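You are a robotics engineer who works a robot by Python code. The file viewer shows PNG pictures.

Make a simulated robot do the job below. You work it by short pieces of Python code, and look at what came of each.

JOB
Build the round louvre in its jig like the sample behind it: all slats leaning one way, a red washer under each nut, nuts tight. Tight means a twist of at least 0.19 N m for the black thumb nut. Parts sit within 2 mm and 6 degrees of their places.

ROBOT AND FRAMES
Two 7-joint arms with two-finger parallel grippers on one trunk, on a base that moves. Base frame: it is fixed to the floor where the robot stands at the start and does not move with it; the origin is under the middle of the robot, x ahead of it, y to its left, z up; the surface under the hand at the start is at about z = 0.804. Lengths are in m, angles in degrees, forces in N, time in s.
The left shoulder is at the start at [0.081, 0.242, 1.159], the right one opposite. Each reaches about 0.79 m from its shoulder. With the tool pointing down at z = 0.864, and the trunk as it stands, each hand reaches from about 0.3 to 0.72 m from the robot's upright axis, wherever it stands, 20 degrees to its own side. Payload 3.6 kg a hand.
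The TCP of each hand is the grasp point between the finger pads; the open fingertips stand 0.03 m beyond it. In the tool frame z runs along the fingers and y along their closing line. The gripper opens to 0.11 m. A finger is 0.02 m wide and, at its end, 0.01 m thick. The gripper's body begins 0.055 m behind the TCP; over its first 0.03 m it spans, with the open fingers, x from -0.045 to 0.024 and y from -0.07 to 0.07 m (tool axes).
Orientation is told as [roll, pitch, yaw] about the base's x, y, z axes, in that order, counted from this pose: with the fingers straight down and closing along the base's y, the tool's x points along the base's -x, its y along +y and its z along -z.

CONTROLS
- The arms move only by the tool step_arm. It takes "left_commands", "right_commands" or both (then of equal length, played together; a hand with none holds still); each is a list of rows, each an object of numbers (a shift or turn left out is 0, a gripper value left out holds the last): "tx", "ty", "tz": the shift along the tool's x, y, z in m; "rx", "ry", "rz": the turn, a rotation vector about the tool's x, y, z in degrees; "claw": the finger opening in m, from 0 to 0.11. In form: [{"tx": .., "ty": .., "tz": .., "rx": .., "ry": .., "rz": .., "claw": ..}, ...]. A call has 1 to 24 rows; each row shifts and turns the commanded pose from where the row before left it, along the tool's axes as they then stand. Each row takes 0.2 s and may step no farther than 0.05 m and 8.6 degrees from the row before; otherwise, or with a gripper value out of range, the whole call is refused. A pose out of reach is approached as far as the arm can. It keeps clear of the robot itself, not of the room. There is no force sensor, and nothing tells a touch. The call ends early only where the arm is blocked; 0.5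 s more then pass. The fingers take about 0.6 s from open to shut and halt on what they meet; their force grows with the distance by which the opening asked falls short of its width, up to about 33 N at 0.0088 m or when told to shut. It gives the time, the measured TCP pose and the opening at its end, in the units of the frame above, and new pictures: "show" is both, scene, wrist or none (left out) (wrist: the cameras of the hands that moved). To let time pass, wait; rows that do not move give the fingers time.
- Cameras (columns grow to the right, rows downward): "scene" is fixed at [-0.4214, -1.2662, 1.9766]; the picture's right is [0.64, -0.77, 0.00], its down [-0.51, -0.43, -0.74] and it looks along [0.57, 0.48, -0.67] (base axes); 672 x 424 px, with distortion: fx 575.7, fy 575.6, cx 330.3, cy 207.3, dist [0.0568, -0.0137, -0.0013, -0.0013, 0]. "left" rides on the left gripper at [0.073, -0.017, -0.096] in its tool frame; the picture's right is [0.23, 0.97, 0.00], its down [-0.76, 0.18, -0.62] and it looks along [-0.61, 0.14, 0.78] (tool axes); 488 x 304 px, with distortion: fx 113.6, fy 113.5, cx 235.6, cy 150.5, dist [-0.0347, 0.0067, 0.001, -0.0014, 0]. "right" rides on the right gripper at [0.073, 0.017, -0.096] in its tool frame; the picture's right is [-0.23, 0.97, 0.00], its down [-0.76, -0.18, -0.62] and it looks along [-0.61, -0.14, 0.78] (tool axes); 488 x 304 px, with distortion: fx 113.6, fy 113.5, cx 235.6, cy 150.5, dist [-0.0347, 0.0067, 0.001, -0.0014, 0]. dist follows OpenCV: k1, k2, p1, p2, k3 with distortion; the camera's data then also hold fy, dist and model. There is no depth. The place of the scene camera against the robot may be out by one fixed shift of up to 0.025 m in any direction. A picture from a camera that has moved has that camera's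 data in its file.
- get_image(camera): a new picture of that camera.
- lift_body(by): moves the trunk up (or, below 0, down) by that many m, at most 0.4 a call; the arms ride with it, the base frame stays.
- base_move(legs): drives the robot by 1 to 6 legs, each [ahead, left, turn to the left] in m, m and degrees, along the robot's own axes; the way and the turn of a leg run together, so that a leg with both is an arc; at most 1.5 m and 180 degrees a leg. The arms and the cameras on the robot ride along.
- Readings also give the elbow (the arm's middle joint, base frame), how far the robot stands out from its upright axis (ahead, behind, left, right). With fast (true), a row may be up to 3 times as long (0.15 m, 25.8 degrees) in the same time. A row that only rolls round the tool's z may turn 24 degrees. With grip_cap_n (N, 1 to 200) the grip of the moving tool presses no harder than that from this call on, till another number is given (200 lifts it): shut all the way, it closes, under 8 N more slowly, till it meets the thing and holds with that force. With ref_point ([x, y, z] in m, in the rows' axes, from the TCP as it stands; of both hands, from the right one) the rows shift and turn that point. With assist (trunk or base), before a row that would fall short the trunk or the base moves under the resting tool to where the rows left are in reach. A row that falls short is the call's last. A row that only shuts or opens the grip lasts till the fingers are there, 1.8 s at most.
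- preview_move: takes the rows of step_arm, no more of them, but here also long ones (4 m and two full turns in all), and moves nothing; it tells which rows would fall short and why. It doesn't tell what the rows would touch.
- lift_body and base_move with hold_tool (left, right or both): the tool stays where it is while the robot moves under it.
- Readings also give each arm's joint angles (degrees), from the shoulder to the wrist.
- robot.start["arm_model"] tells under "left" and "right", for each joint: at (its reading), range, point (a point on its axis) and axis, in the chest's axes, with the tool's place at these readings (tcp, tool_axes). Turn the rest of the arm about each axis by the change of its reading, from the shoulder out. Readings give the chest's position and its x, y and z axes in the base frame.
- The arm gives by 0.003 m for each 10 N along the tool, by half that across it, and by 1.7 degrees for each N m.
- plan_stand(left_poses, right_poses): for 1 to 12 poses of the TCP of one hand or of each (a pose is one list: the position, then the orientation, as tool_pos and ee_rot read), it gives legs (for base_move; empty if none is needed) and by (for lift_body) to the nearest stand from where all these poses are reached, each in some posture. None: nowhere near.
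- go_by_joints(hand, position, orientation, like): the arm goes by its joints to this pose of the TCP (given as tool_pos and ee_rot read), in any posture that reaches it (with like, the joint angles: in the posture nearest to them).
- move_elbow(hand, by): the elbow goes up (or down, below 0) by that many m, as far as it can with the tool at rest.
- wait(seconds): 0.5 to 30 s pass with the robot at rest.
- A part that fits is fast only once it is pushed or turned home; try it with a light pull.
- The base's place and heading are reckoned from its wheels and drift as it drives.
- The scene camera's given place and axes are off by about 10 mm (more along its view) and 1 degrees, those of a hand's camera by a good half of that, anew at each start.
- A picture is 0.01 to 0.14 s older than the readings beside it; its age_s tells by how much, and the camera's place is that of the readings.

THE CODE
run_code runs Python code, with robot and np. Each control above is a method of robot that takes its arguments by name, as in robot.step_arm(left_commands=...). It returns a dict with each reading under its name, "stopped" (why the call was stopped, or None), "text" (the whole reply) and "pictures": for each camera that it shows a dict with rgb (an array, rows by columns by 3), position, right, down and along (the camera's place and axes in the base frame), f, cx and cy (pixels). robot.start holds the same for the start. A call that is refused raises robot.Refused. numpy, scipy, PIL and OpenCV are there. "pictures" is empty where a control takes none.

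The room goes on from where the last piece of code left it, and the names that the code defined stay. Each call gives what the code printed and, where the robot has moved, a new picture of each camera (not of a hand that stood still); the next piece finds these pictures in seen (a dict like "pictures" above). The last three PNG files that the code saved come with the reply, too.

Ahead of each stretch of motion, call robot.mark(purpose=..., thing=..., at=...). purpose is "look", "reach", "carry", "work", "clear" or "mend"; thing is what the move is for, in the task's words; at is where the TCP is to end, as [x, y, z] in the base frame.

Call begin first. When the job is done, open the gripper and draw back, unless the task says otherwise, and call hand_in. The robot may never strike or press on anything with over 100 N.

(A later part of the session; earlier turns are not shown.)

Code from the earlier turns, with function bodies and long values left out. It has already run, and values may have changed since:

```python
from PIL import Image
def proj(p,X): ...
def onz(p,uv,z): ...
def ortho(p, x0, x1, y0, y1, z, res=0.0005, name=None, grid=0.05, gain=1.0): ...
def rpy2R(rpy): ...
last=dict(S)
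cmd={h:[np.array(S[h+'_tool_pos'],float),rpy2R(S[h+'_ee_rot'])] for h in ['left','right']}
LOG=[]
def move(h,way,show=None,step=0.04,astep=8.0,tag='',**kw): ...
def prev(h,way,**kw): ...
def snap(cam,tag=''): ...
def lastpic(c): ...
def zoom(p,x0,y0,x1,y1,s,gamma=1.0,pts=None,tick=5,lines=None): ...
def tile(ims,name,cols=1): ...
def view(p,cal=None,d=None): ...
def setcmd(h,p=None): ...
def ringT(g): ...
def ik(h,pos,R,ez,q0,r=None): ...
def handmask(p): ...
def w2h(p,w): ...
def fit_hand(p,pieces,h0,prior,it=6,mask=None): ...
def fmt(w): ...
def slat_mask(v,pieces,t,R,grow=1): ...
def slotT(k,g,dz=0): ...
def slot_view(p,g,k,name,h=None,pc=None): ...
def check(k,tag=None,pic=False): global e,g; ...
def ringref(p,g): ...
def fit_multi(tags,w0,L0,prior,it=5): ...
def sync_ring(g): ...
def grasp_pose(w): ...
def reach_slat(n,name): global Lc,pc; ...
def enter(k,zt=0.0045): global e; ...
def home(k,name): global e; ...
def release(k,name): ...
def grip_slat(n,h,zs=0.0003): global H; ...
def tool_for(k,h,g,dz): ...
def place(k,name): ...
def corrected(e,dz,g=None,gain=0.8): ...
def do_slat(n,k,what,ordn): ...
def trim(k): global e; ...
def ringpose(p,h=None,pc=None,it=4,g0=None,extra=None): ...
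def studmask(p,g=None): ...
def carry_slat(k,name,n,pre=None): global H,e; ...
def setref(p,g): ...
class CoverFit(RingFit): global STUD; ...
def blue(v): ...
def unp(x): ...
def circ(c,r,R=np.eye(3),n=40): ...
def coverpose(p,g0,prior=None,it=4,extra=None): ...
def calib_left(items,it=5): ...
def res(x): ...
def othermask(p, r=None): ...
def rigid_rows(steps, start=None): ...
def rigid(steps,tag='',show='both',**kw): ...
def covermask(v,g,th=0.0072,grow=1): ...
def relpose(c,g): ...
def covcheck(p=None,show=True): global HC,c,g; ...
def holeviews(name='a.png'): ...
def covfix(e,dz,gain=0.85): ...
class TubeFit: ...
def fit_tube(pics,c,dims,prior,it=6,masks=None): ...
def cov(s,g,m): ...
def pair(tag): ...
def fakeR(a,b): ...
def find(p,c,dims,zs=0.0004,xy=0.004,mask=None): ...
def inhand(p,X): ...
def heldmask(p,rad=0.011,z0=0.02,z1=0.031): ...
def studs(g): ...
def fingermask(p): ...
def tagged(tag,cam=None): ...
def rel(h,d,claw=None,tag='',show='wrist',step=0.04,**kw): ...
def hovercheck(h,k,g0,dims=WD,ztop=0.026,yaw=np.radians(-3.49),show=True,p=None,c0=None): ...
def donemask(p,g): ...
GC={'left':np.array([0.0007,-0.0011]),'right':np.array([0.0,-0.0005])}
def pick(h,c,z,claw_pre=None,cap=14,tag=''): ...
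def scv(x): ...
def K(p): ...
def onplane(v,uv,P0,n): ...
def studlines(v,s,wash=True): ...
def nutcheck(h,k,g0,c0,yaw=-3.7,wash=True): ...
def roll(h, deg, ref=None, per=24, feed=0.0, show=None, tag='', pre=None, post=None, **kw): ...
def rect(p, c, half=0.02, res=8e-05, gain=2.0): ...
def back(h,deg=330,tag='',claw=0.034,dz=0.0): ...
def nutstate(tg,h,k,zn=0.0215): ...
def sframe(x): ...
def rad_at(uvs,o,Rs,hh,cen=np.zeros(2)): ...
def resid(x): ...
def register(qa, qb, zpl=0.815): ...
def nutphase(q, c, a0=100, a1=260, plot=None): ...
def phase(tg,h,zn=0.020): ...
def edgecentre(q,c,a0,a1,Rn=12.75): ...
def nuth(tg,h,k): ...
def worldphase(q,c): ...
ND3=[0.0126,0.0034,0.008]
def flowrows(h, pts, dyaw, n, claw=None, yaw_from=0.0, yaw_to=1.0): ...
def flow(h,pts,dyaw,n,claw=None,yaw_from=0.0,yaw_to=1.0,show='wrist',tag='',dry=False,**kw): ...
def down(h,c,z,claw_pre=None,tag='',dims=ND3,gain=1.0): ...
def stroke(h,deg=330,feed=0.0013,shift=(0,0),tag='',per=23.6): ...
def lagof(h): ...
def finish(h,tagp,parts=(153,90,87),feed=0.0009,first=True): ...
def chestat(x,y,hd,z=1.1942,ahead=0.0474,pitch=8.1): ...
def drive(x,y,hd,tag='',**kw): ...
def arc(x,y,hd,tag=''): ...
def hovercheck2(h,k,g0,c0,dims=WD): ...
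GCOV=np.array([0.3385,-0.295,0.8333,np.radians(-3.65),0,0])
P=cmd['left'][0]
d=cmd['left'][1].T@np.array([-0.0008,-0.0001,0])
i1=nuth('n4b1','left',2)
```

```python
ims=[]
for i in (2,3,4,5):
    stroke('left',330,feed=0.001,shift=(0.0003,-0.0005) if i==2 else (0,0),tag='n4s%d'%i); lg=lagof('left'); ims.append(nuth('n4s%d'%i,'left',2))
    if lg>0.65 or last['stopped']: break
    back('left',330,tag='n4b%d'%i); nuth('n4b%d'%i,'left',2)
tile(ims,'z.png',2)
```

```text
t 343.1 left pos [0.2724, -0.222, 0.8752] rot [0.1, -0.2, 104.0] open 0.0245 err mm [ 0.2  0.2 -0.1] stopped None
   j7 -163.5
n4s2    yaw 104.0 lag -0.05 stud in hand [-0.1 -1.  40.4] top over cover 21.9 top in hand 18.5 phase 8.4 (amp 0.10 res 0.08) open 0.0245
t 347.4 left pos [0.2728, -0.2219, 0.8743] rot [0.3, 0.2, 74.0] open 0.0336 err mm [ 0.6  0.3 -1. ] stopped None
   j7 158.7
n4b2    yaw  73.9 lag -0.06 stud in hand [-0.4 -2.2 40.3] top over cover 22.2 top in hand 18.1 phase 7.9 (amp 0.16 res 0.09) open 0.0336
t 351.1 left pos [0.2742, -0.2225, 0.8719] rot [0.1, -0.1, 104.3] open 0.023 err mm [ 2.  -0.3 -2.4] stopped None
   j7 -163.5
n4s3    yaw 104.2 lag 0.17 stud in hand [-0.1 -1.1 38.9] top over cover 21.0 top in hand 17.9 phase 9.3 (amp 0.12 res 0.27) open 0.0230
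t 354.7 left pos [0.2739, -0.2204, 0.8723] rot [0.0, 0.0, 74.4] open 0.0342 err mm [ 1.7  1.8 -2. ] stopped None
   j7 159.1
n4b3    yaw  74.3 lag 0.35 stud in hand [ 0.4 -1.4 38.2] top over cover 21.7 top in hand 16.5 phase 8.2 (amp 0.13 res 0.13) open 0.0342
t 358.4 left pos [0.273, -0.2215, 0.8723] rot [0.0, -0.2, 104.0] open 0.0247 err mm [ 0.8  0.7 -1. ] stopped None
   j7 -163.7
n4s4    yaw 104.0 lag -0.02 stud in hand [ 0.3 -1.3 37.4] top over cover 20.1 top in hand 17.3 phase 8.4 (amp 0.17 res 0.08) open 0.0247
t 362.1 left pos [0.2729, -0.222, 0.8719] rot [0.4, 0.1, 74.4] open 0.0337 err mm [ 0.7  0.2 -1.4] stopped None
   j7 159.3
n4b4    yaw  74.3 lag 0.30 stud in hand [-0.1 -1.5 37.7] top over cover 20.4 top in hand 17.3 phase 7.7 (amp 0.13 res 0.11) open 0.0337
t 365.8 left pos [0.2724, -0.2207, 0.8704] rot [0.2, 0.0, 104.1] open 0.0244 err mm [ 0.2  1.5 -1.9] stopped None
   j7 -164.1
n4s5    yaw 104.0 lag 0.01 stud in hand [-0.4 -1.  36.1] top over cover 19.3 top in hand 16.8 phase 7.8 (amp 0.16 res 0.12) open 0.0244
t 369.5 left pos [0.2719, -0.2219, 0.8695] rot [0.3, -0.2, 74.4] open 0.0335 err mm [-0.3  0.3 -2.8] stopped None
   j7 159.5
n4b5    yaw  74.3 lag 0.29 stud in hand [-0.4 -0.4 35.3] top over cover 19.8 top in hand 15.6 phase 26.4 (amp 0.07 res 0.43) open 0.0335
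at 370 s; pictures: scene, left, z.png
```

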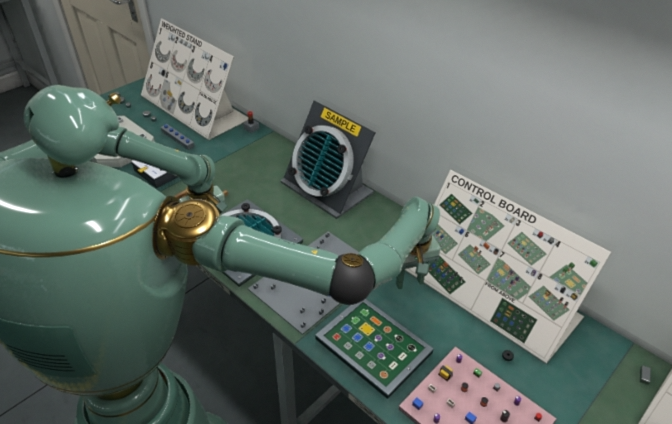

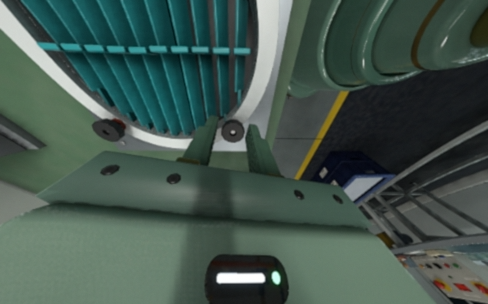

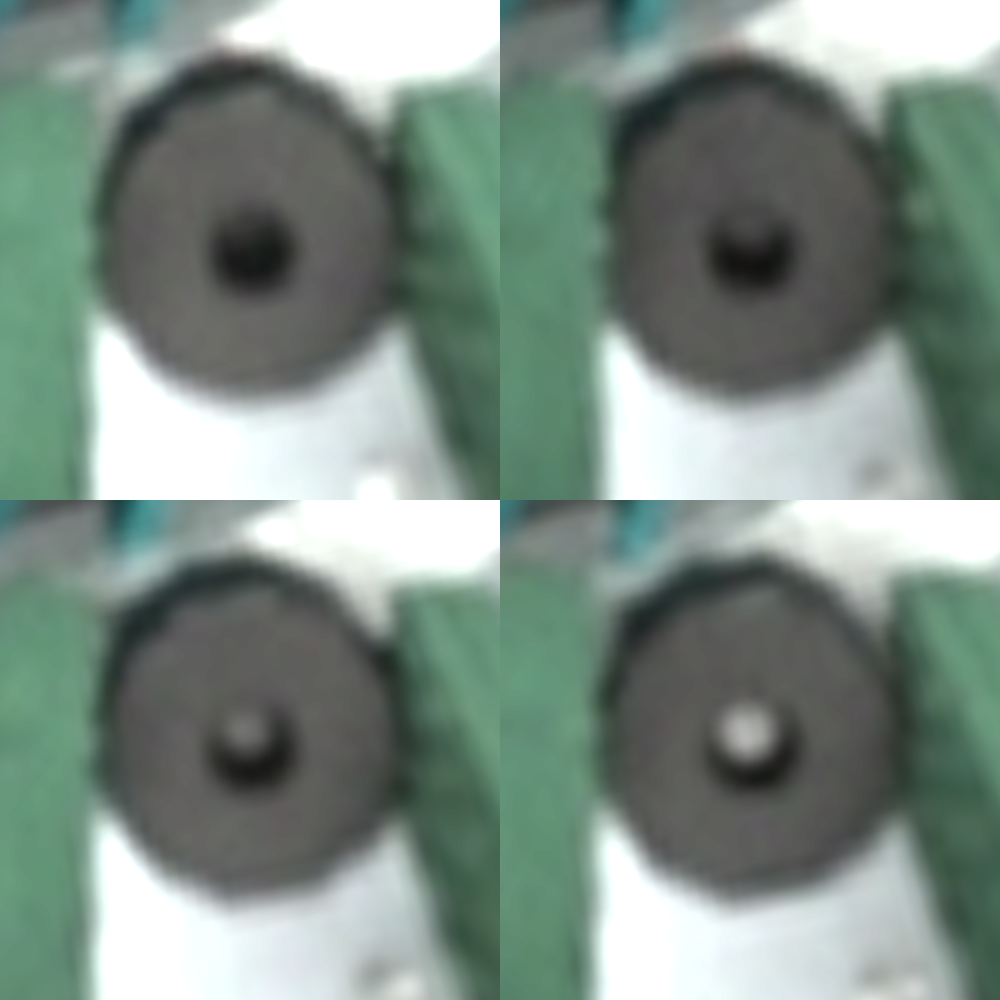

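```python
hit=finish('left','n4s6',parts=(150,90,90),feed=0.0003); print(hit)
tile([nuth(lastpic('left')['tag'],'left',2)],'z.png',1)
```

```text
t 372.2 left pos [0.2726, -0.2205, 0.8695] rot [0.0, 0.0, -75.0] open 0.0233 err mm [ 0.4  1.7 -2.7] stopped None
   j7 14.2
   lag 0.88 open 0.0233
True
n4s6_0  yaw -75.1 lag 0.88 stud in hand [-0.2 -2.5 34.4] top over cover -5.2 top in hand 39.5 phase 25.4 (amp 0.96 res 0.93) open 0.0233
at 372 s; pictures: scene, left, z.png
```

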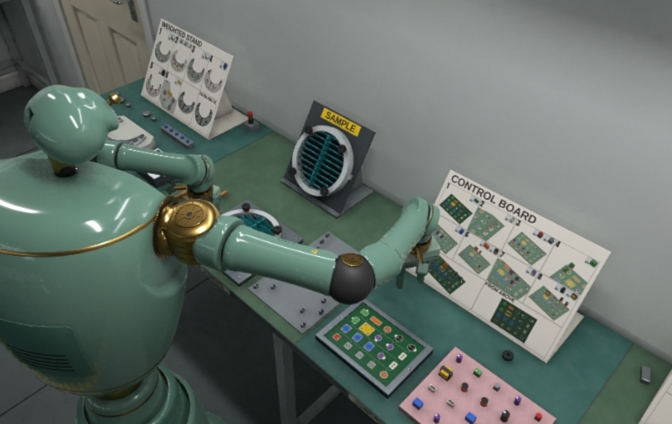

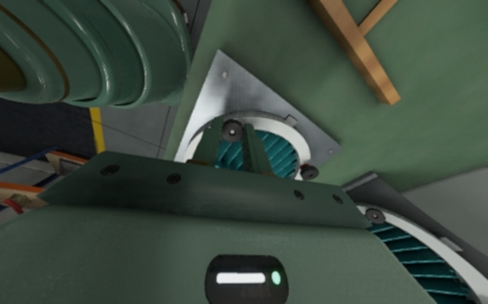

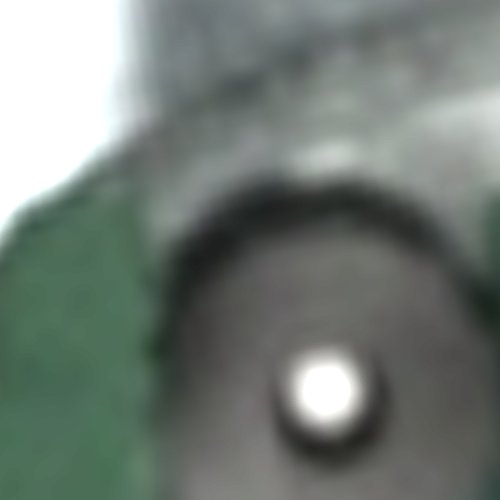

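```python
roll('left',6,per=3,show='wrist',tag='n4t'); print('lag %.2f'%lagof('left'))
if lagof('left')>0.6:
    robot.mark(purpose='clear',thing='black thumb nut on the near-left stud',at=[0.273,-0.221,0.90])
    move('left',[(None,None,0.04)],show='wrist',tag='n4to'); print('lag %.2f'%lagof('left'))
    x,sd,n=register(tagged('n4t','left'),tagged('n4to','left')); print('spring',np.round(x,3),np.round(sd,3),n)
```

```text
t 372.8 left pos [0.2724, -0.2208, 0.8695] rot [0.0, 0.1, -81.0] open 0.0233 err mm [ 0.2  1.4 -2.7] stopped None
   j7 8.7
lag 1.00
t 373.3 left pos [0.272, -0.2226, 0.8699] rot [0.0, 0.2, -82.0] open 0.0401 err mm [-0.2 -0.4 -2.3] stopped None
lag 0.04
spring [-1.135 -0.277  0.741 -0.266 -0.074 -1.586] [1.646 1.659 3.501 0.949 0.634 0.418] 105
at 373 s; pictures: scene, left
```

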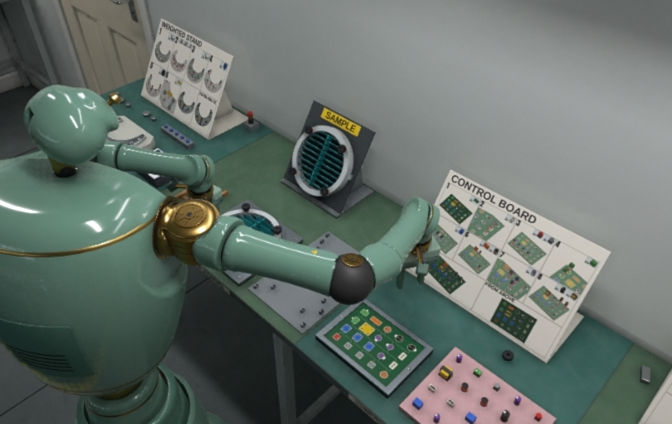

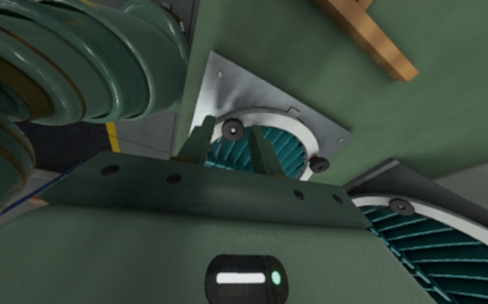

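```python
print('shelf foot',np.round(onz(view(LOG[5]),[[91,40],[55,50]],0.0),2))
P=cmd['left'][0]
flow('left',[P+[0,0,0.037],[0.24,-0.16,0.935],[0.15,-0.01,0.96],[0.06,0.10,0.97]],70,13,yaw_from=0.15,tag='clearn4',show='wrist')
robot.mark(purpose='reach',thing='last black thumb nut, by the control-board sign',at=[0.481,-1.054,0.834])
if not last['stopped']:
    drive(-0.14,-0.575,last['robot x, y, heading'][2],tag='standC3')
    p=snap('right','standC3'); v=view(p)
    uv=proj(v,np.array([0.481,-1.054,0.8143])); print(uv)
    c,sd,rms,F=find(p,np.array([0.481,-1.054,0.8143]),ND3,xy=0.01); print(np.round(c,4),np.round(sd*1000,2),rms,worldphase(p,c)); n3=c.copy()
    u0,v0=np.round(uv).astype(int); tile([zoom(p,u0-40,v0-40,u0+40,v0+40,10,0.6,lines=[proj(v,circ(c,0.0126))])],'z.png',1)
```

```text
shelf foot [[-0.2  -1.73  0.  ]
 [-0.22 -2.08  0.  ]]
max step 0.041 max turn 6.3
t 376.4 left pos [0.0587, 0.1007, 0.9678] rot [-0.2, -0.1, -11.8] open 0.0401 err mm [-1.3  0.7 -2.2] stopped None
   joints [96.0, 71.4, -95.8, 128.3, 116.4, -101.6, 48.9]
[[-0.11657600140260202, -0.20025455274969536, 0.0]]
None [-0.1363, -0.5729, 28.2] [0.0471, -0.1276, 0.9674] [-0.1, 0.2, -11.8] [0.4313, -1.0144, 0.9288] [0.0, 0.2, 57.2]
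[204.50834647 118.06729158]
[ 0.4838 -1.0533  0.8143] [0.48 0.38 0.4 ] 3.8971301600507826 (np.float64(13.480046353271682), np.float64(0.4153553969326523), np.float64(1.2543782559293084))
at 379 s; pictures: scene, right, left, z.png
```

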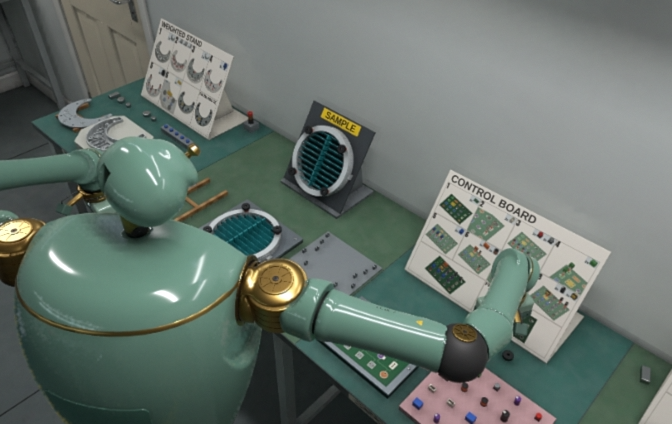

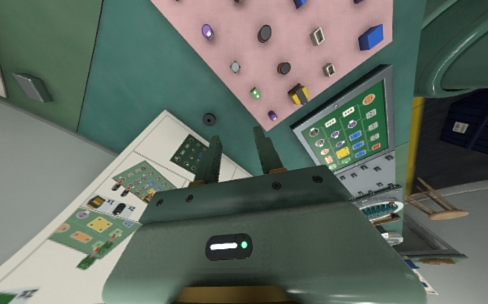

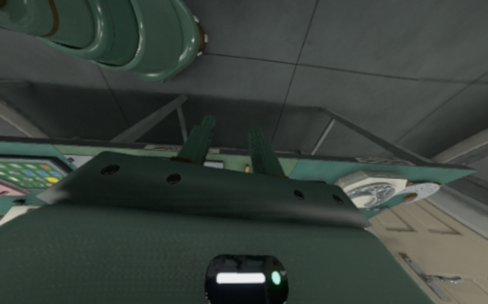

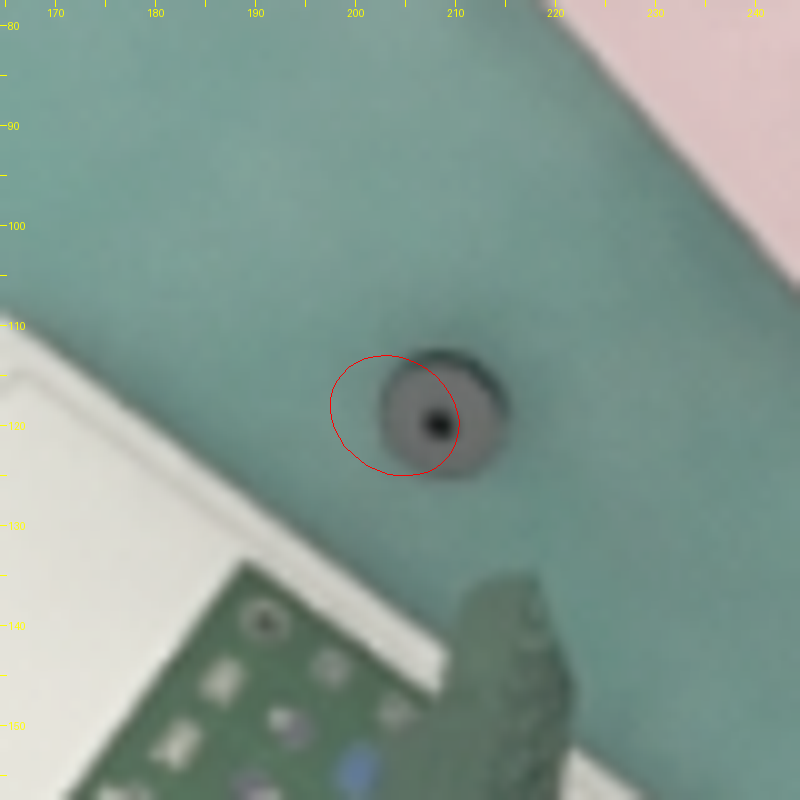

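```python
c0=onz(v,[[208.5,119.5]],0.8143)[0]
c,sd,rms,F=find(p,c0,ND3,xy=0.003); print(np.round(c,4),np.round(sd*1000,2),rms,worldphase(p,c)); n3=c.copy()
print('sign foot',np.round(onz(v,[[165,109.5],[209,141.5]],0.803),4),'tray corner',np.round(onz(v,[[268,131],[215,74]],0.81),4))
Image.fromarray(ortho(v,c[0]-0.02,c[0]+0.02,c[1]-0.02,c[1]+0.02,c[2],res=0.0000625,gain=1.8)).save('z.png')
print(last['right_joint angles'],last['right_elbow'])
way=[(np.r_[c[:2]+[-0.008,0.005],0.895],[0,0,60],None),(np.r_[c[:2],0.868],[0,0,60],0.042,0.03)]
prev('right',way+[(np.r_[c[:2],0.833],None,None),([0.44,-0.95,0.92],[0,0,80],None),([0.36,-0.65,0.92],[0,0,150],None),([0.27,-0.37,0.90],[0,0,220],None),([0.262,-0.35,0.875],[0,0,250],None)])
```

```text
[ 0.4792 -1.0457  0.8141] [0.18 0.07 0.38] 2.2543757888256937 (np.float64(2.516476404113214), np.float64(0.07294103188070111), np.float64(0.2827250306035366))
sign foot [[ 0.525  -1.1208  0.803 ]
 [ 0.5283 -1.012   0.803 ]] tray corner [[ 0.413  -0.9364  0.81  ]
 [ 0.4087 -1.084   0.81  ]]
[106.6, 102.3, -110.4, 85.5, 116.9, -93.4, -17.4] [0.1501, -1.0417, 1.1802]
every row is in reach
at 379 s; pictures: scene, z.png
```

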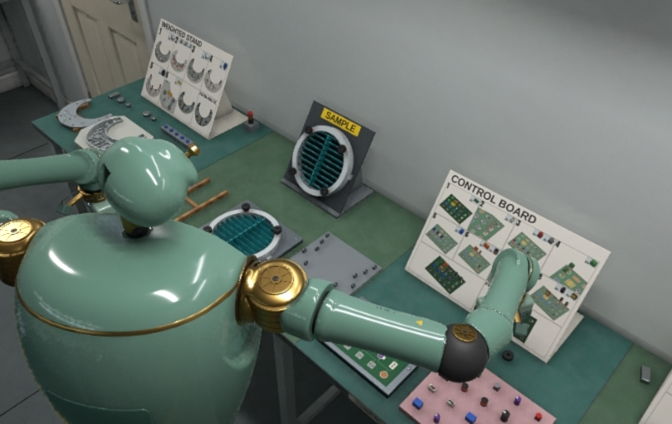

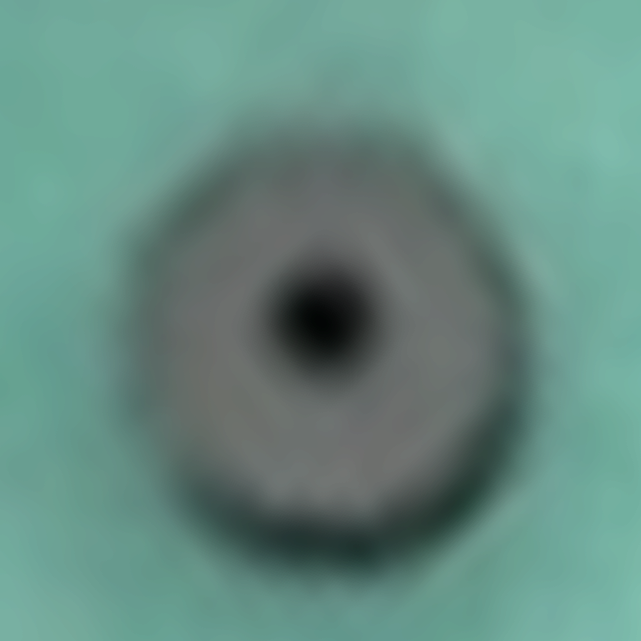

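```python
way=[(np.r_[n3[:2]+[-0.012,0.008],0.897],[0,0,80],None),(np.r_[n3[:2],0.868],[0,0,86],0.04,0.03)]
setcmd('right',p)
move('right',way,show='wrist',tag='hovn3')
p=lastpic('right'); v=view(p)
c,sd,rms,F=find(p,n3,ND3,xy=0.004); print(np.round(c,4),np.round(sd*1000,2),rms,np.round(inhand(p,c)*1000,1),worldphase(p,c)); print(last['right_joint angles'])
tile([zoom(p,196,86,276,166,8,0.6,lines=[proj(v,circ(c,0.0126))]),rect(p,c,res=0.0000625,gain=1.8)],'z.png',2)
```

```text
t 380.1 right pos [0.479, -1.0468, 0.8685] rot [0.2, -0.1, 85.8] open 0.0401 err mm [-0.2 -1.1  0.5] stopped None
[ 0.4797 -1.0432  0.8136] [0.07 0.18 0.37] 2.557549169147128 [-3.4 -0.5 54.5] (np.float64(13.628693539483974), np.float64(0.18465331059056542), np.float64(0.24555569585992745))
[98.8, 86.7, -122.7, 59.5, 128.5, -74.5, -68.3]
at 380 s; pictures: scene, right, z.png
```

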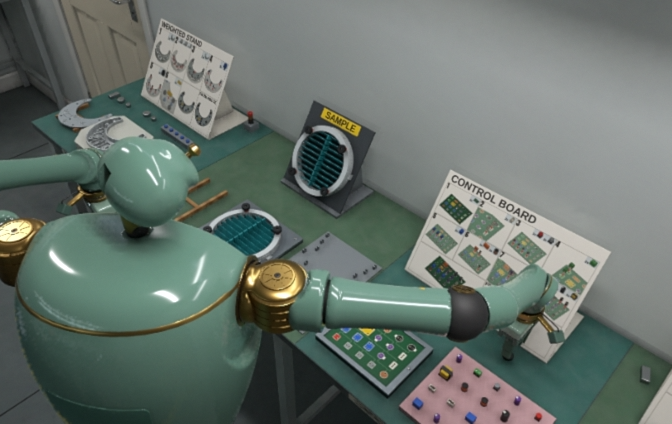

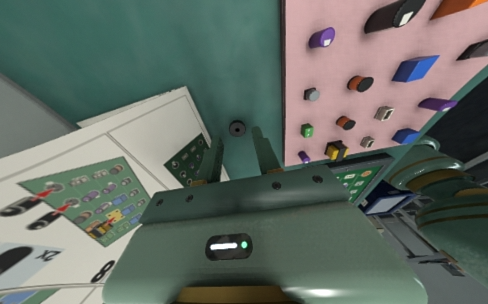

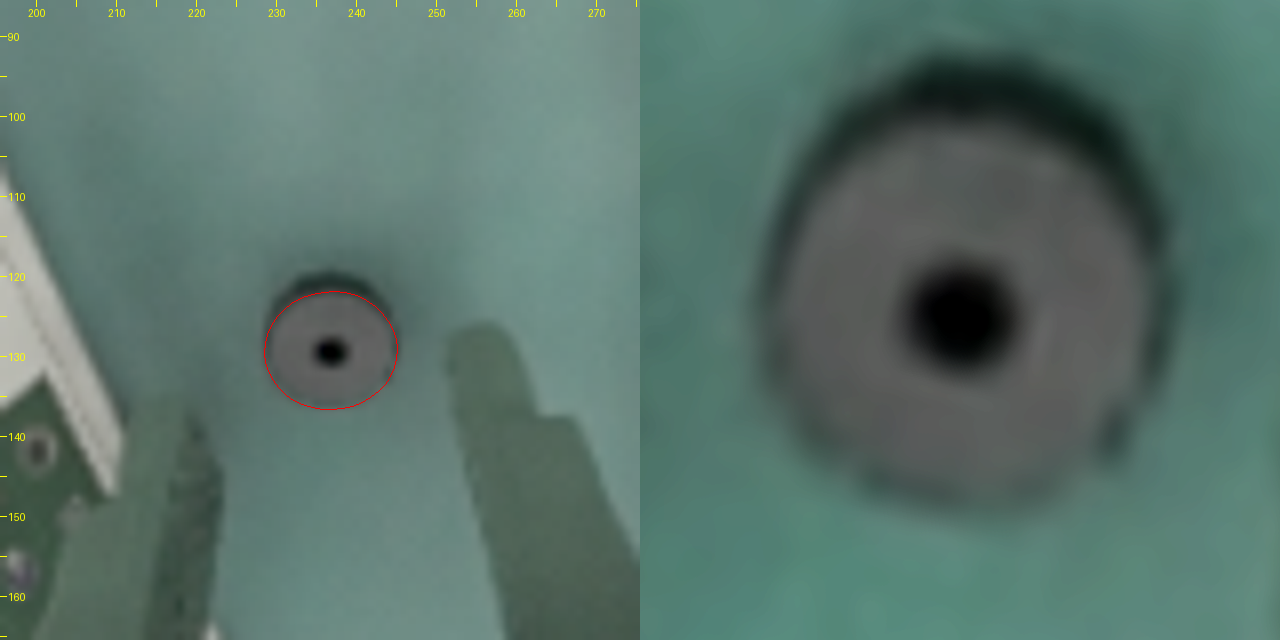

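```python
GC['right']=np.array([-0.0005,-0.0009])
c=down('right',c,0.8335,0.038,tag='downn3',gain=0.9)
p=lastpic('right'); v=view(p)
tile([zoom(p,196,96,276,176,8,0.6,lines=[proj(v,circ(c,0.0126))])],'z.png',1)
```

```text
t 381.0 right pos [0.4786, -1.0423, 0.8337] rot [0.0, 0.1, 85.9] open 0.0391 err mm [-0.3  0.8  0.2] stopped None
in hand [ 1.08 -1.03 20.41] 3.0529040250735027
at 381 s; pictures: scene, right, z.png
```

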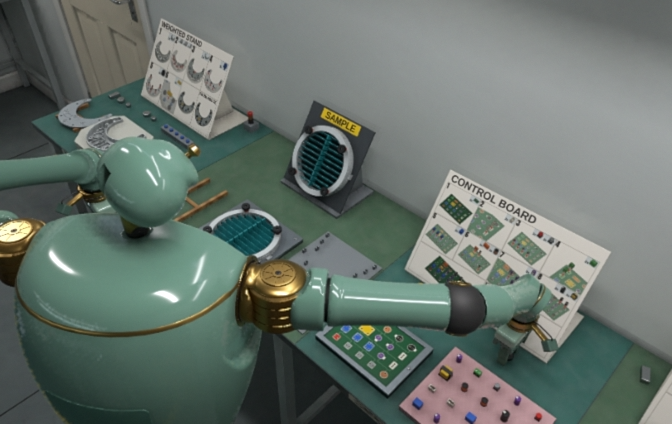

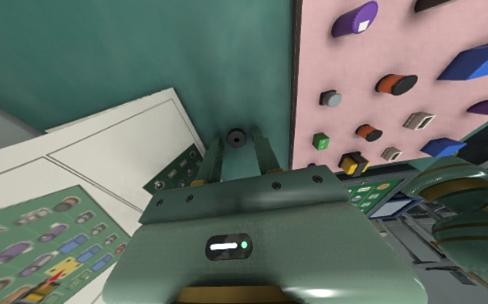

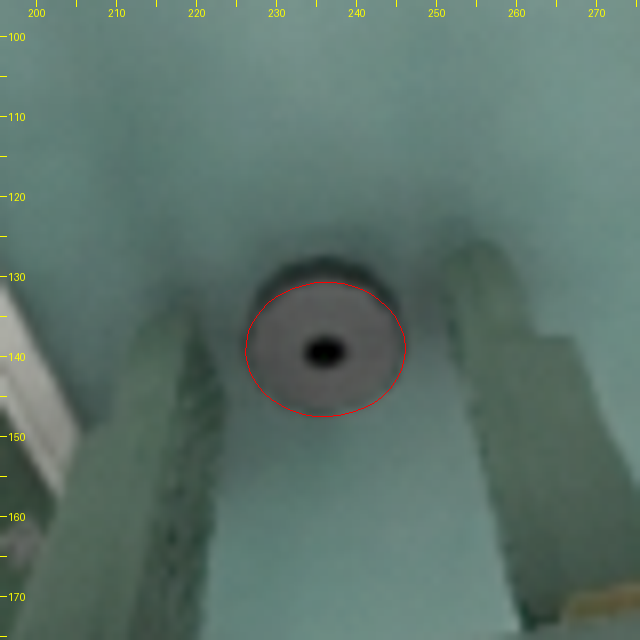

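```python
move('right',[(None,None,0.0)],show='wrist',tag='gripn3',grip_cap_n=200)
p=lastpic('right'); t,R=view(p)['T']; c2,sd2,rms2,F2=find(p,t+R@[0.001,-0.001,0.02],ND3,zs=0.0004,xy=0.002); NH=inhand(p,c2); print(np.round(NH*1000,2),rms2,last['right_joint angles'])
for yw in (220,250,280):
    for ez in (1.10,1.17):
        qq,cost,el=ik('right',np.array([0.264,-0.355,0.88]),rpy2R([0,0,yw]),ez,np.array([90,10,-100,85,110,-90,-120.])); print(yw,np.round(qq),round(cost,2),np.round(el,3))
```

```text
t 381.5 right pos [0.4788, -1.0413, 0.8341] rot [0.0, 0.1, 85.9] open 0.0247 err mm [-0.1  1.8  0.6] stopped None
[ 1.3  -0.75 19.62] 2.633700785243034 [91.9, 82.8, -124.8, 56.6, 132.6, -66.3, -72.9]
220 [  80.   11.  -90.   87.  105. -104.  -83.] 0.0 [ 0.311 -0.639  1.1  ]
220 [  95.    9. -110.   87.  112.  -83.  -88.] 0.0 [ 0.319 -0.621  1.17 ]
250 [  80.   11.  -90.   87.  105. -104. -113.] 0.0 [ 0.311 -0.639  1.1  ]
250 [  95.    9. -110.   87.  112.  -83. -118.] 0.0 [ 0.319 -0.621  1.17 ]
280 [  80.   11.  -90.   87.  105. -104. -143.] 0.0 [ 0.311 -0.639  1.1  ]
280 [  95.    9. -110.   87.  112.  -83. -148.] 0.0 [ 0.319 -0.621  1.17 ]
at 382 s; pictures: scene, right
```

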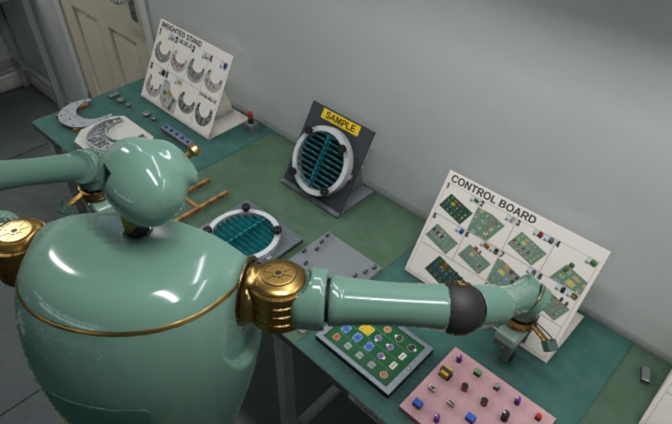

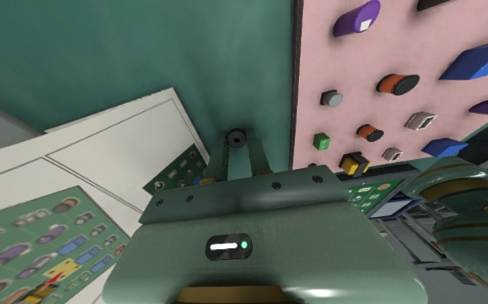

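```python
robot.mark(purpose='carry',thing='last black thumb nut to the near-right stud',at=[0.264,-0.355,0.879])
P=cmd['right'][0]
ptsA=[P+[-0.002,0,0.03],[0.455,-0.99,0.905],[0.38,-0.72,0.915],[0.29,-0.43,0.91],[0.264,-0.355,0.899]]
rows,end=flowrows('right',ptsA,176,24,yaw_from=0.125); pv=robot.preview_move(right_commands=rows)['text']; print(pv,max(np.linalg.norm([w['tx'],w['ty'],w['tz']]) for w in rows))
if pv.startswith('every') and max(np.linalg.norm([w['tx'],w['ty'],w['tz']]) for w in rows)<0.05:
    flow('right',ptsA,176,24,yaw_from=0.125,tag='hovn3s')
    p=lastpic('right'); v=view(p); g1=np.array([0.339,-0.290,0.8325,np.radians(-3.65),0,0])
    for i in range(4):
        gg,sd,rms,f=coverpose(p,g1,prior=[.006,.006,.002,.002,.001,.001],extra=heldmask(p,0.016,0.018,0.035)|donemask(p,g1)); g1[:3]=gg[:3]
    print(fmt(gg),rms); Sx=studs(gg); print(np.round(Sx,4)); GC3=gg.copy()
    Ls=studlines(v,Sx[3])+[proj(v,circ(s+[0,0,0.0187],0.0128)) for s in Sx[:3]]+[proj(v,circ(gg[:3],r_,ringT(gg)[1],200)) for r_ in (0.09,0.106)]
    tile([zoom(p,180,0,440,180,6,0.7,lines=Ls,tick=10)],'z.png',1)
```

```text
every row is in reach 0.04254695358565345
max step 0.043 max turn 8.4
t 386.9 right pos [0.2632, -0.3536, 0.8998] rot [0.0, -0.1, -97.9] open 0.0247 err mm [-0.8  1.4  0.8] stopped None
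   joints [91.0, 10.5, -99.8, 88.7, 111.6, -94.4, -126.0]
[ 336.17 -288.87  832.19][-3.65 -0.    0.03] 3.8929485313560095
[[ 0.4097 -0.2241  0.8322]
 [ 0.4009 -0.3624  0.8322]
 [ 0.2714 -0.2153  0.8322]
 [ 0.2626 -0.3536  0.8321]]
at 387 s; pictures: scene, right, z.png
```

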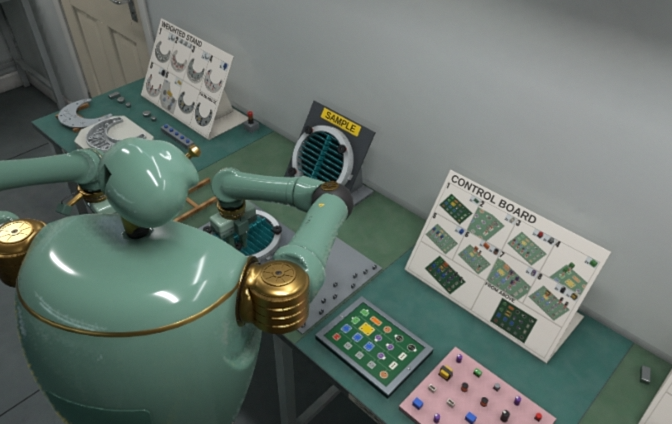

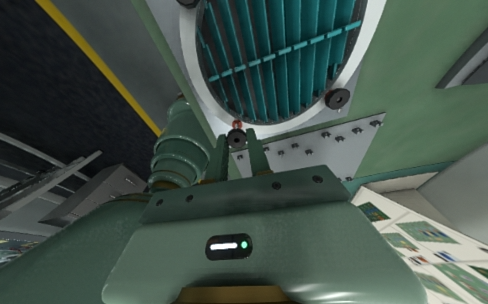

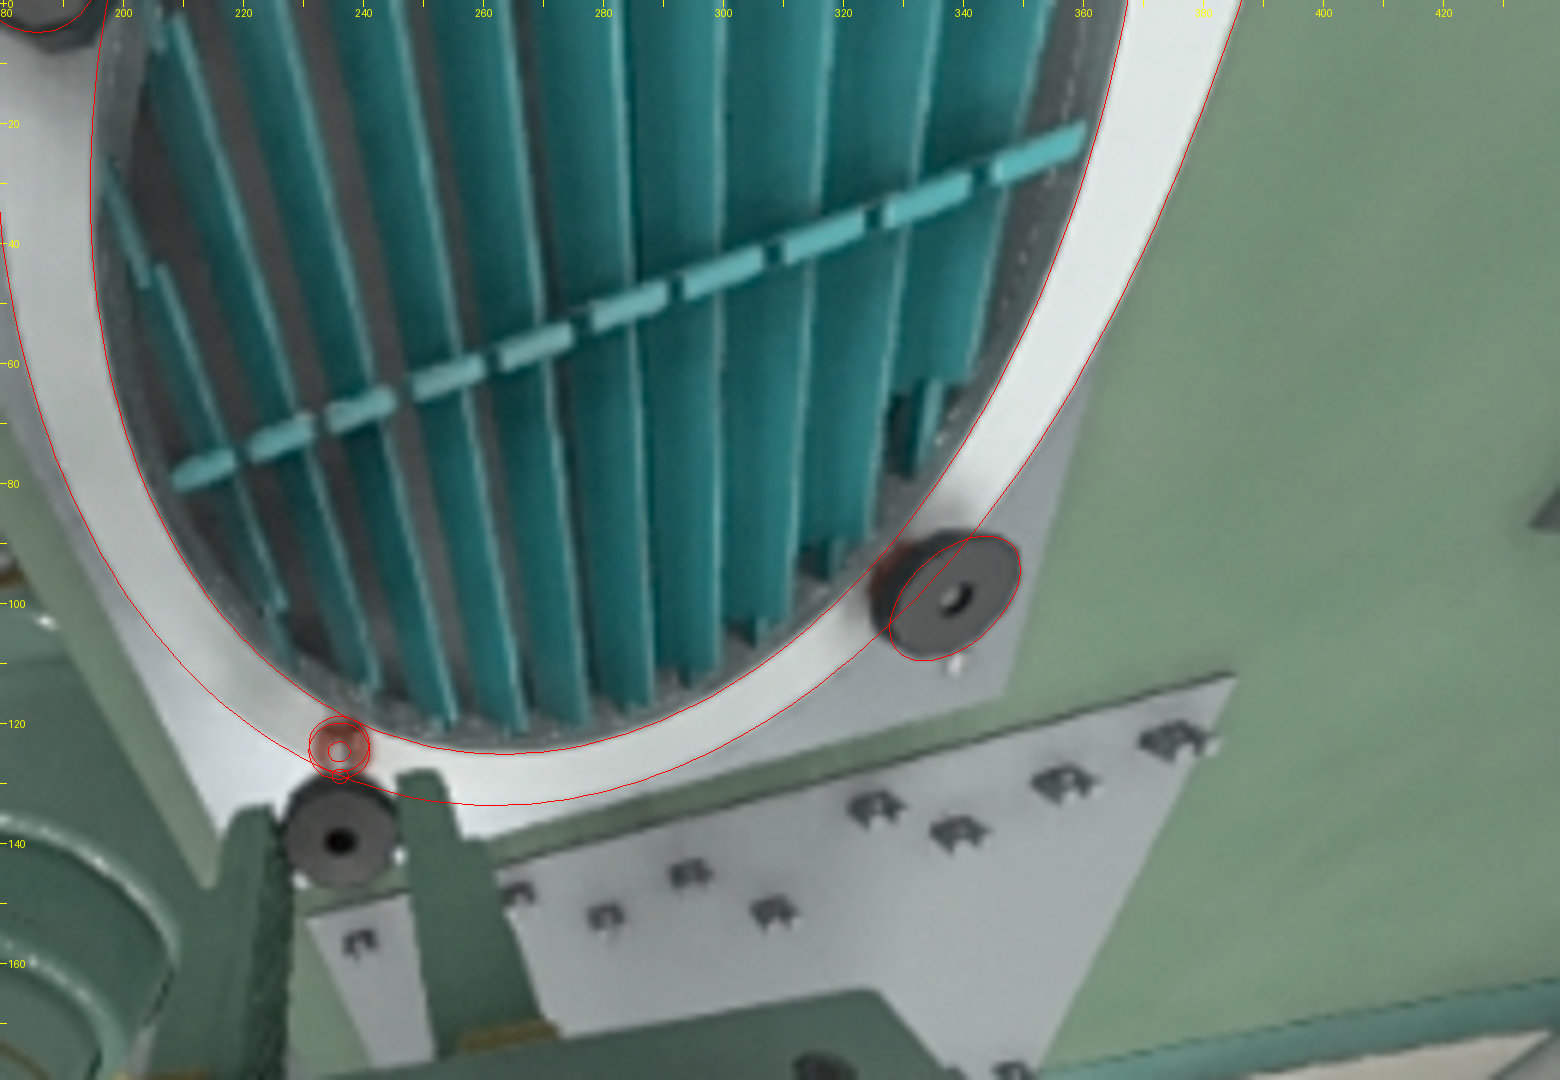

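```python
t,R=v['T']; Rn=rpy2R([0,0,294]); Pt=Sx[3]+[0,0,0.033]-Rn@NH
d=Pt-t; print(d)
move('right',[(cmd['right'][0]+d,Rn,None)],show='wrist',tag='hovn3b')
g,s,c=hovercheck2('right',3,GC3,NH,dims=ND3); print(last['right_joint angles'])
```

```text
[ 0.00038674 -0.00088551 -0.01590766]
t 388.0 right pos [0.265, -0.3531, 0.8845] rot [0.1, -0.1, -65.9] open 0.0247 err mm [0.6 2.8 1.4] stopped None
cover [ 337.88 -288.87  832.83][-3.65 -0.07 -0.07] rms 3.9 stud [ 0.2643 -0.3536  0.8328]
part [ 0.2639 -0.3538  0.8651] in hand [ 1.26 -0.95 19.92] rms 4.3
stud - part mm [0.36 0.19] top over cover mm 32.3
[86.0, 10.9, -96.4, 88.0, 107.8, -97.3, -157.5]
at 388 s; pictures: scene, right, z.png
```

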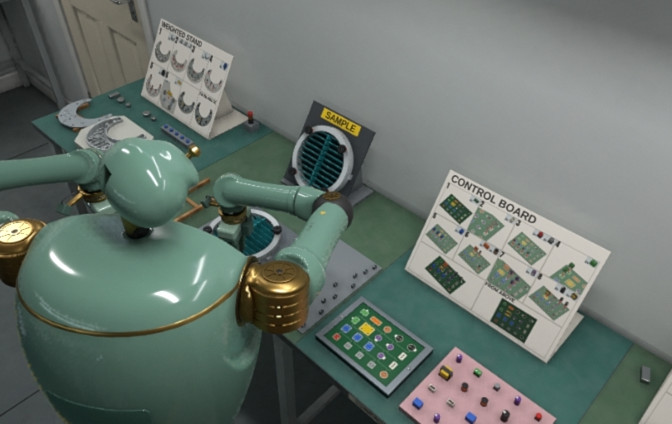

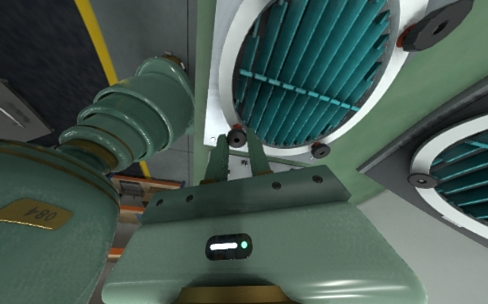

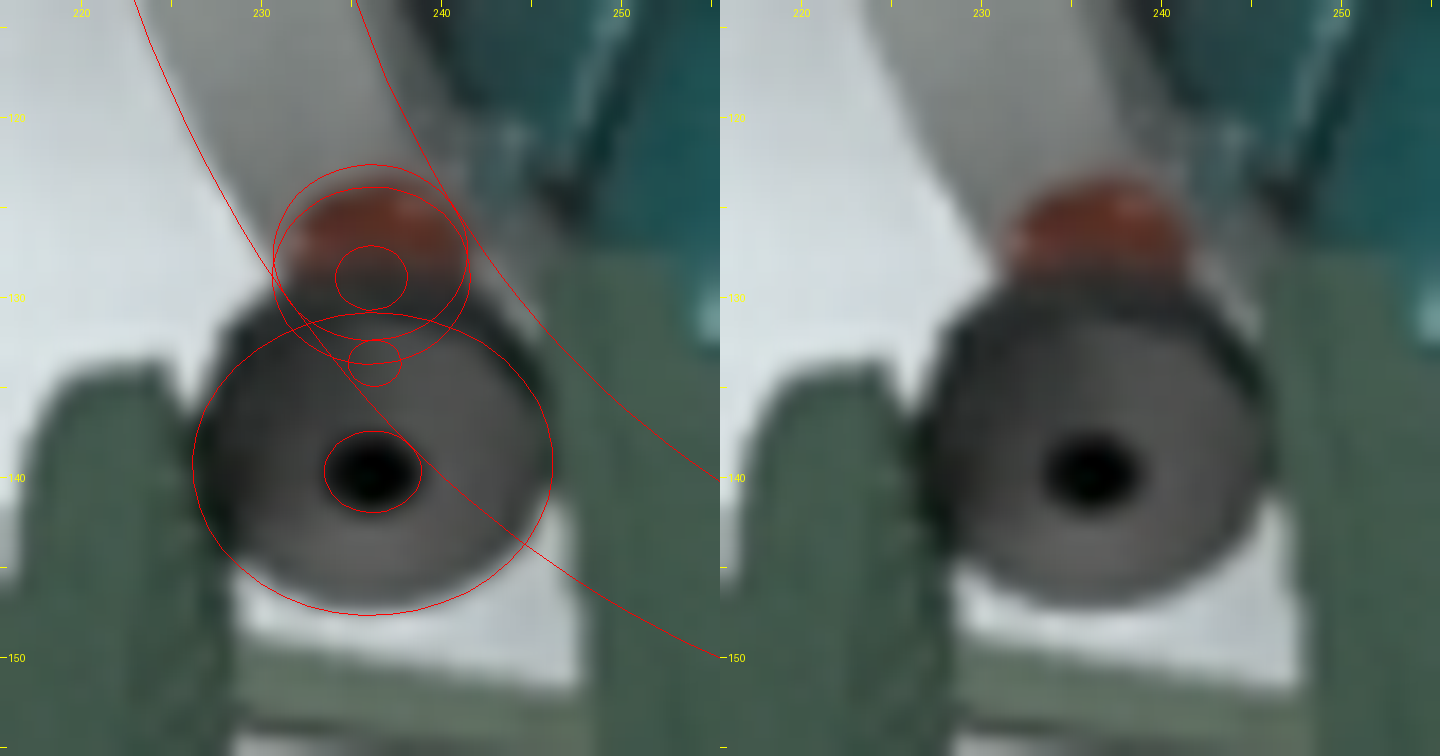

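```python
P=cmd['right'][0]
move('right',[(P+[0.0004,0.0001,-0.0072],None,None,0.0025)],show='wrist',tag='seatn3')
g,s,c=hovercheck2('right',3,GC3,NH,dims=ND3); print(last['right_joint angles'])
```

```text
t 388.8 right pos [0.265, -0.3544, 0.8784] rot [0.1, -0.1, -66.1] open 0.0247 err mm [0.2 1.4 2.5] stopped None
cover [ 337.32 -288.43  832.73][-3.65 -0.04 -0.04] rms 4.3 stud [ 0.2638 -0.3532  0.8327]
part [ 0.264  -0.354   0.8576] in hand [ 1.32 -0.92 19.93] rms 4.5
stud - part mm [-0.28  0.81] top over cover mm 24.9
[85.1, 10.9, -96.6, 87.5, 106.8, -96.7, -157.9]
at 389 s; pictures: scene, right, z.png
```

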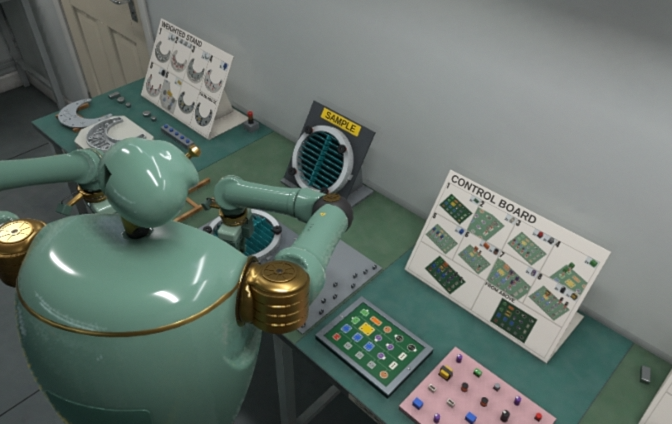

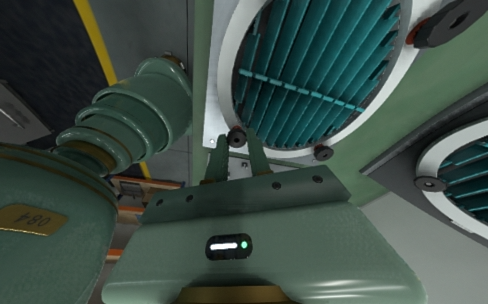

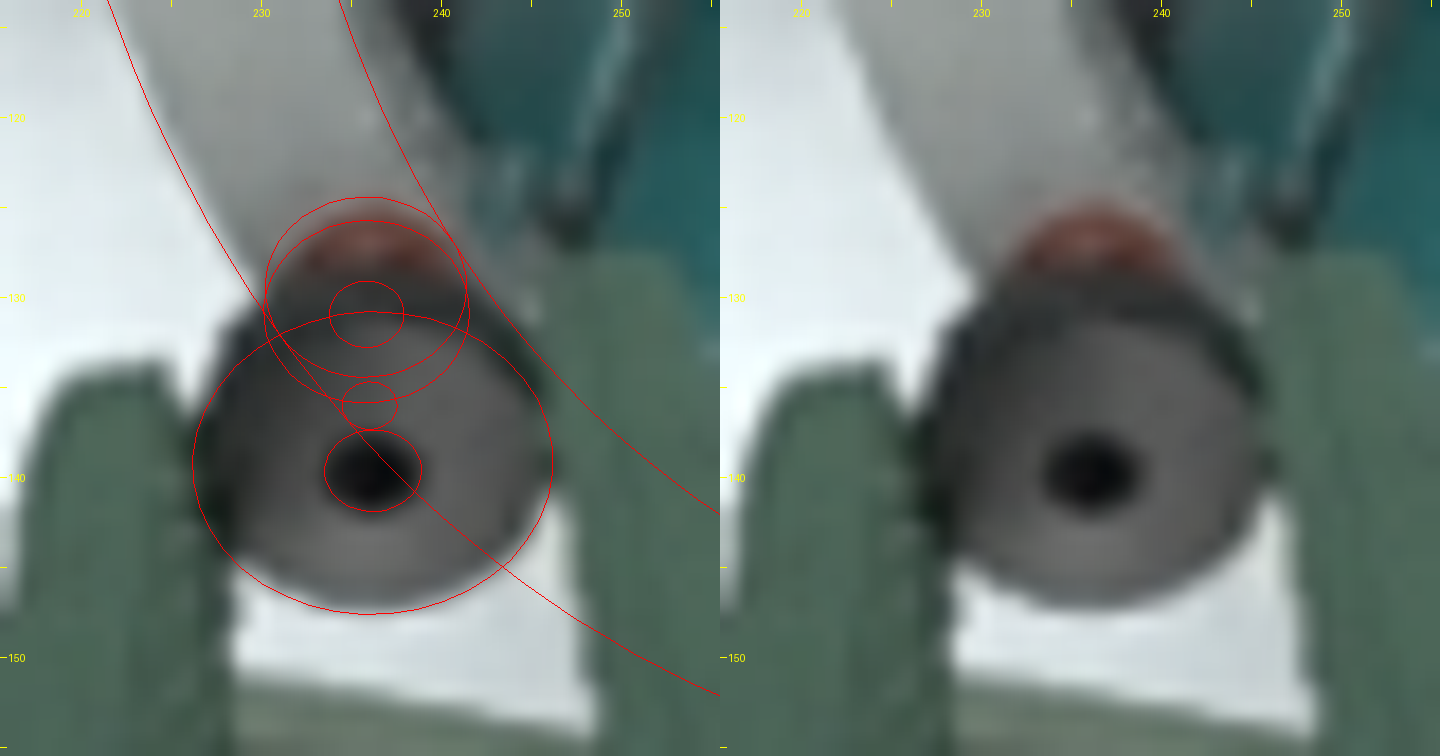

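```python
robot.mark(purpose='work',thing='screw the last black thumb nut onto the near-right stud',at=[0.264,-0.3535,0.870])
print(robot.preview_move(right_commands=[dict(rz=81)]*4)['text'])
roll('right',324,ref=[0.0014,0,0],per=19.5,feed=0.001,pre=[dict(tz=0.002)],show='wrist',tag='n3s1')
g,s,c=hovercheck2('right',3,GC3,NH,dims=ND3); print(last['right_joint angles'],'lag %.2f'%lagof('right'))
```

```text
every row is in reach
t 392.9 right pos [0.2648, -0.3548, 0.8744] rot [0.2, -0.1, -30.0] open 0.0247 err mm [-0.6  0.4  1.5] stopped None
   j7 151.3
cover [ 336.66 -289.24  832.46][-3.65 -0.11  0.07] rms 4.5 stud [ 0.2631 -0.354   0.8322]
part [ 0.264  -0.3541  0.8539] in hand [ 1.72 -0.32 19.66] rms 3.2
stud - part mm [-0.86  0.16] top over cover mm 21.6
[108.8, -0.2, -130.4, 86.6, 122.8, -59.9, 151.3] lag -0.06
at 393 s; pictures: scene, right, z.png
```

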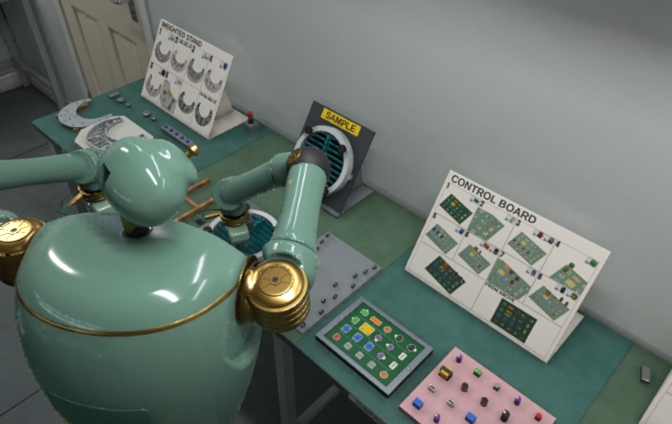

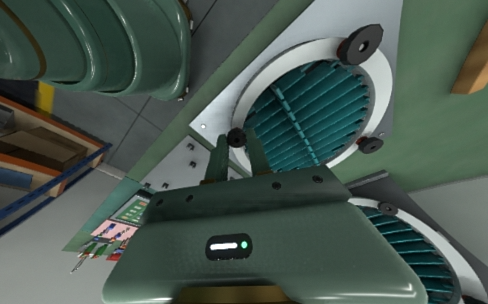

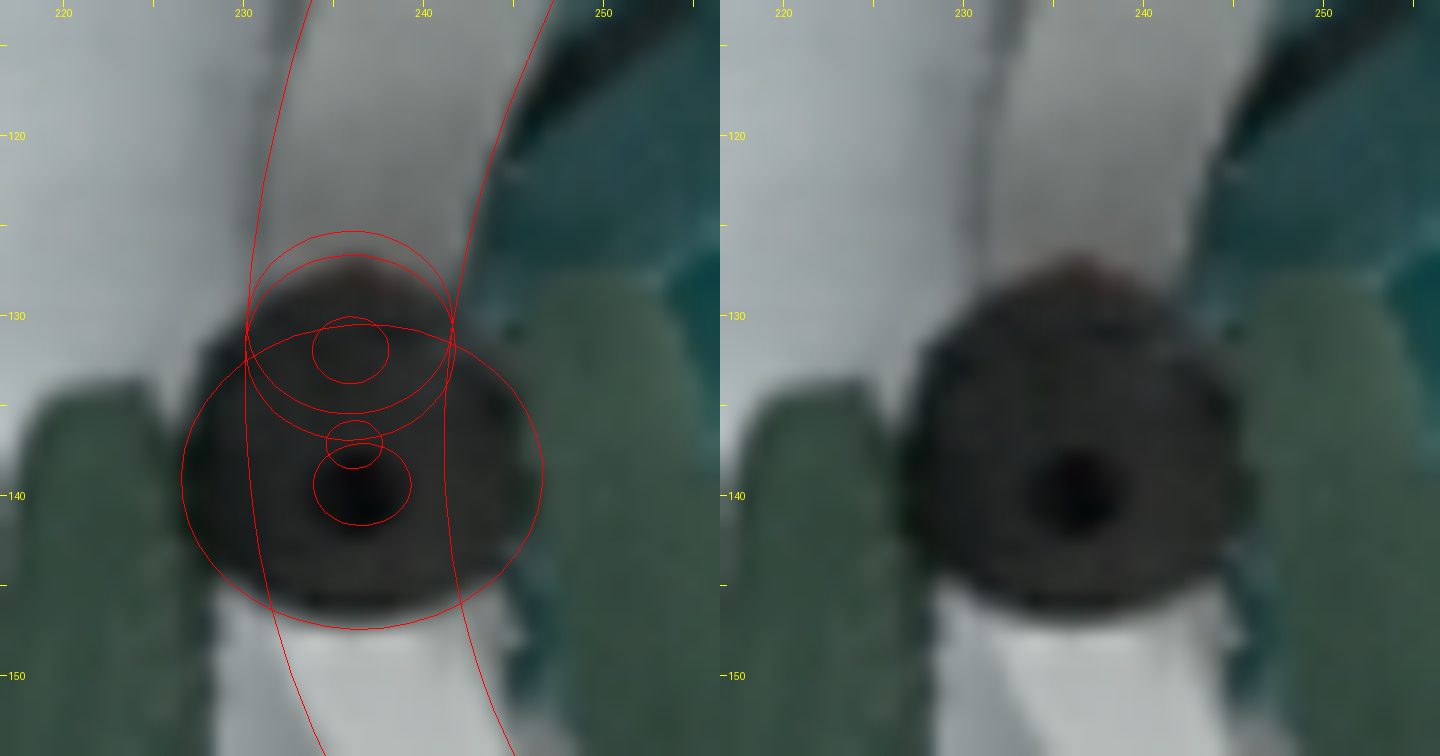

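```python
GCOV=np.array([0.337,-0.2889,0.8325,np.radians(-3.65),0,0])
roll('right',-324,per=24,pre=[dict(claw=0.034),dict(tx=0.0016,claw=0.034)],show='wrist',tag='n3b1'); i1=nuth('n3b1','right',3); print(last['right_joint angles'],last['right_elbow'])
tile([i1],'z.png',1)
```

```text
t 396.7 right pos [0.2631, -0.3536, 0.8741] rot [0.0, -0.2, -65.9] open 0.0336 err mm [-0.9  0.8  1.2] stopped None
   j7 -157.3
n3b1    yaw -65.9 lag 0.10 stud in hand [ 0.6 -0.4 40.8] top over cover 22.4 top in hand 18.4 phase 9.7 (amp 0.16 res 0.17) open 0.0336
[80.2, 10.6, -91.4, 86.5, 104.6, -101.9, -157.3] [0.3139, -0.6375, 1.1039]
at 397 s; pictures: scene, right, z.png
```

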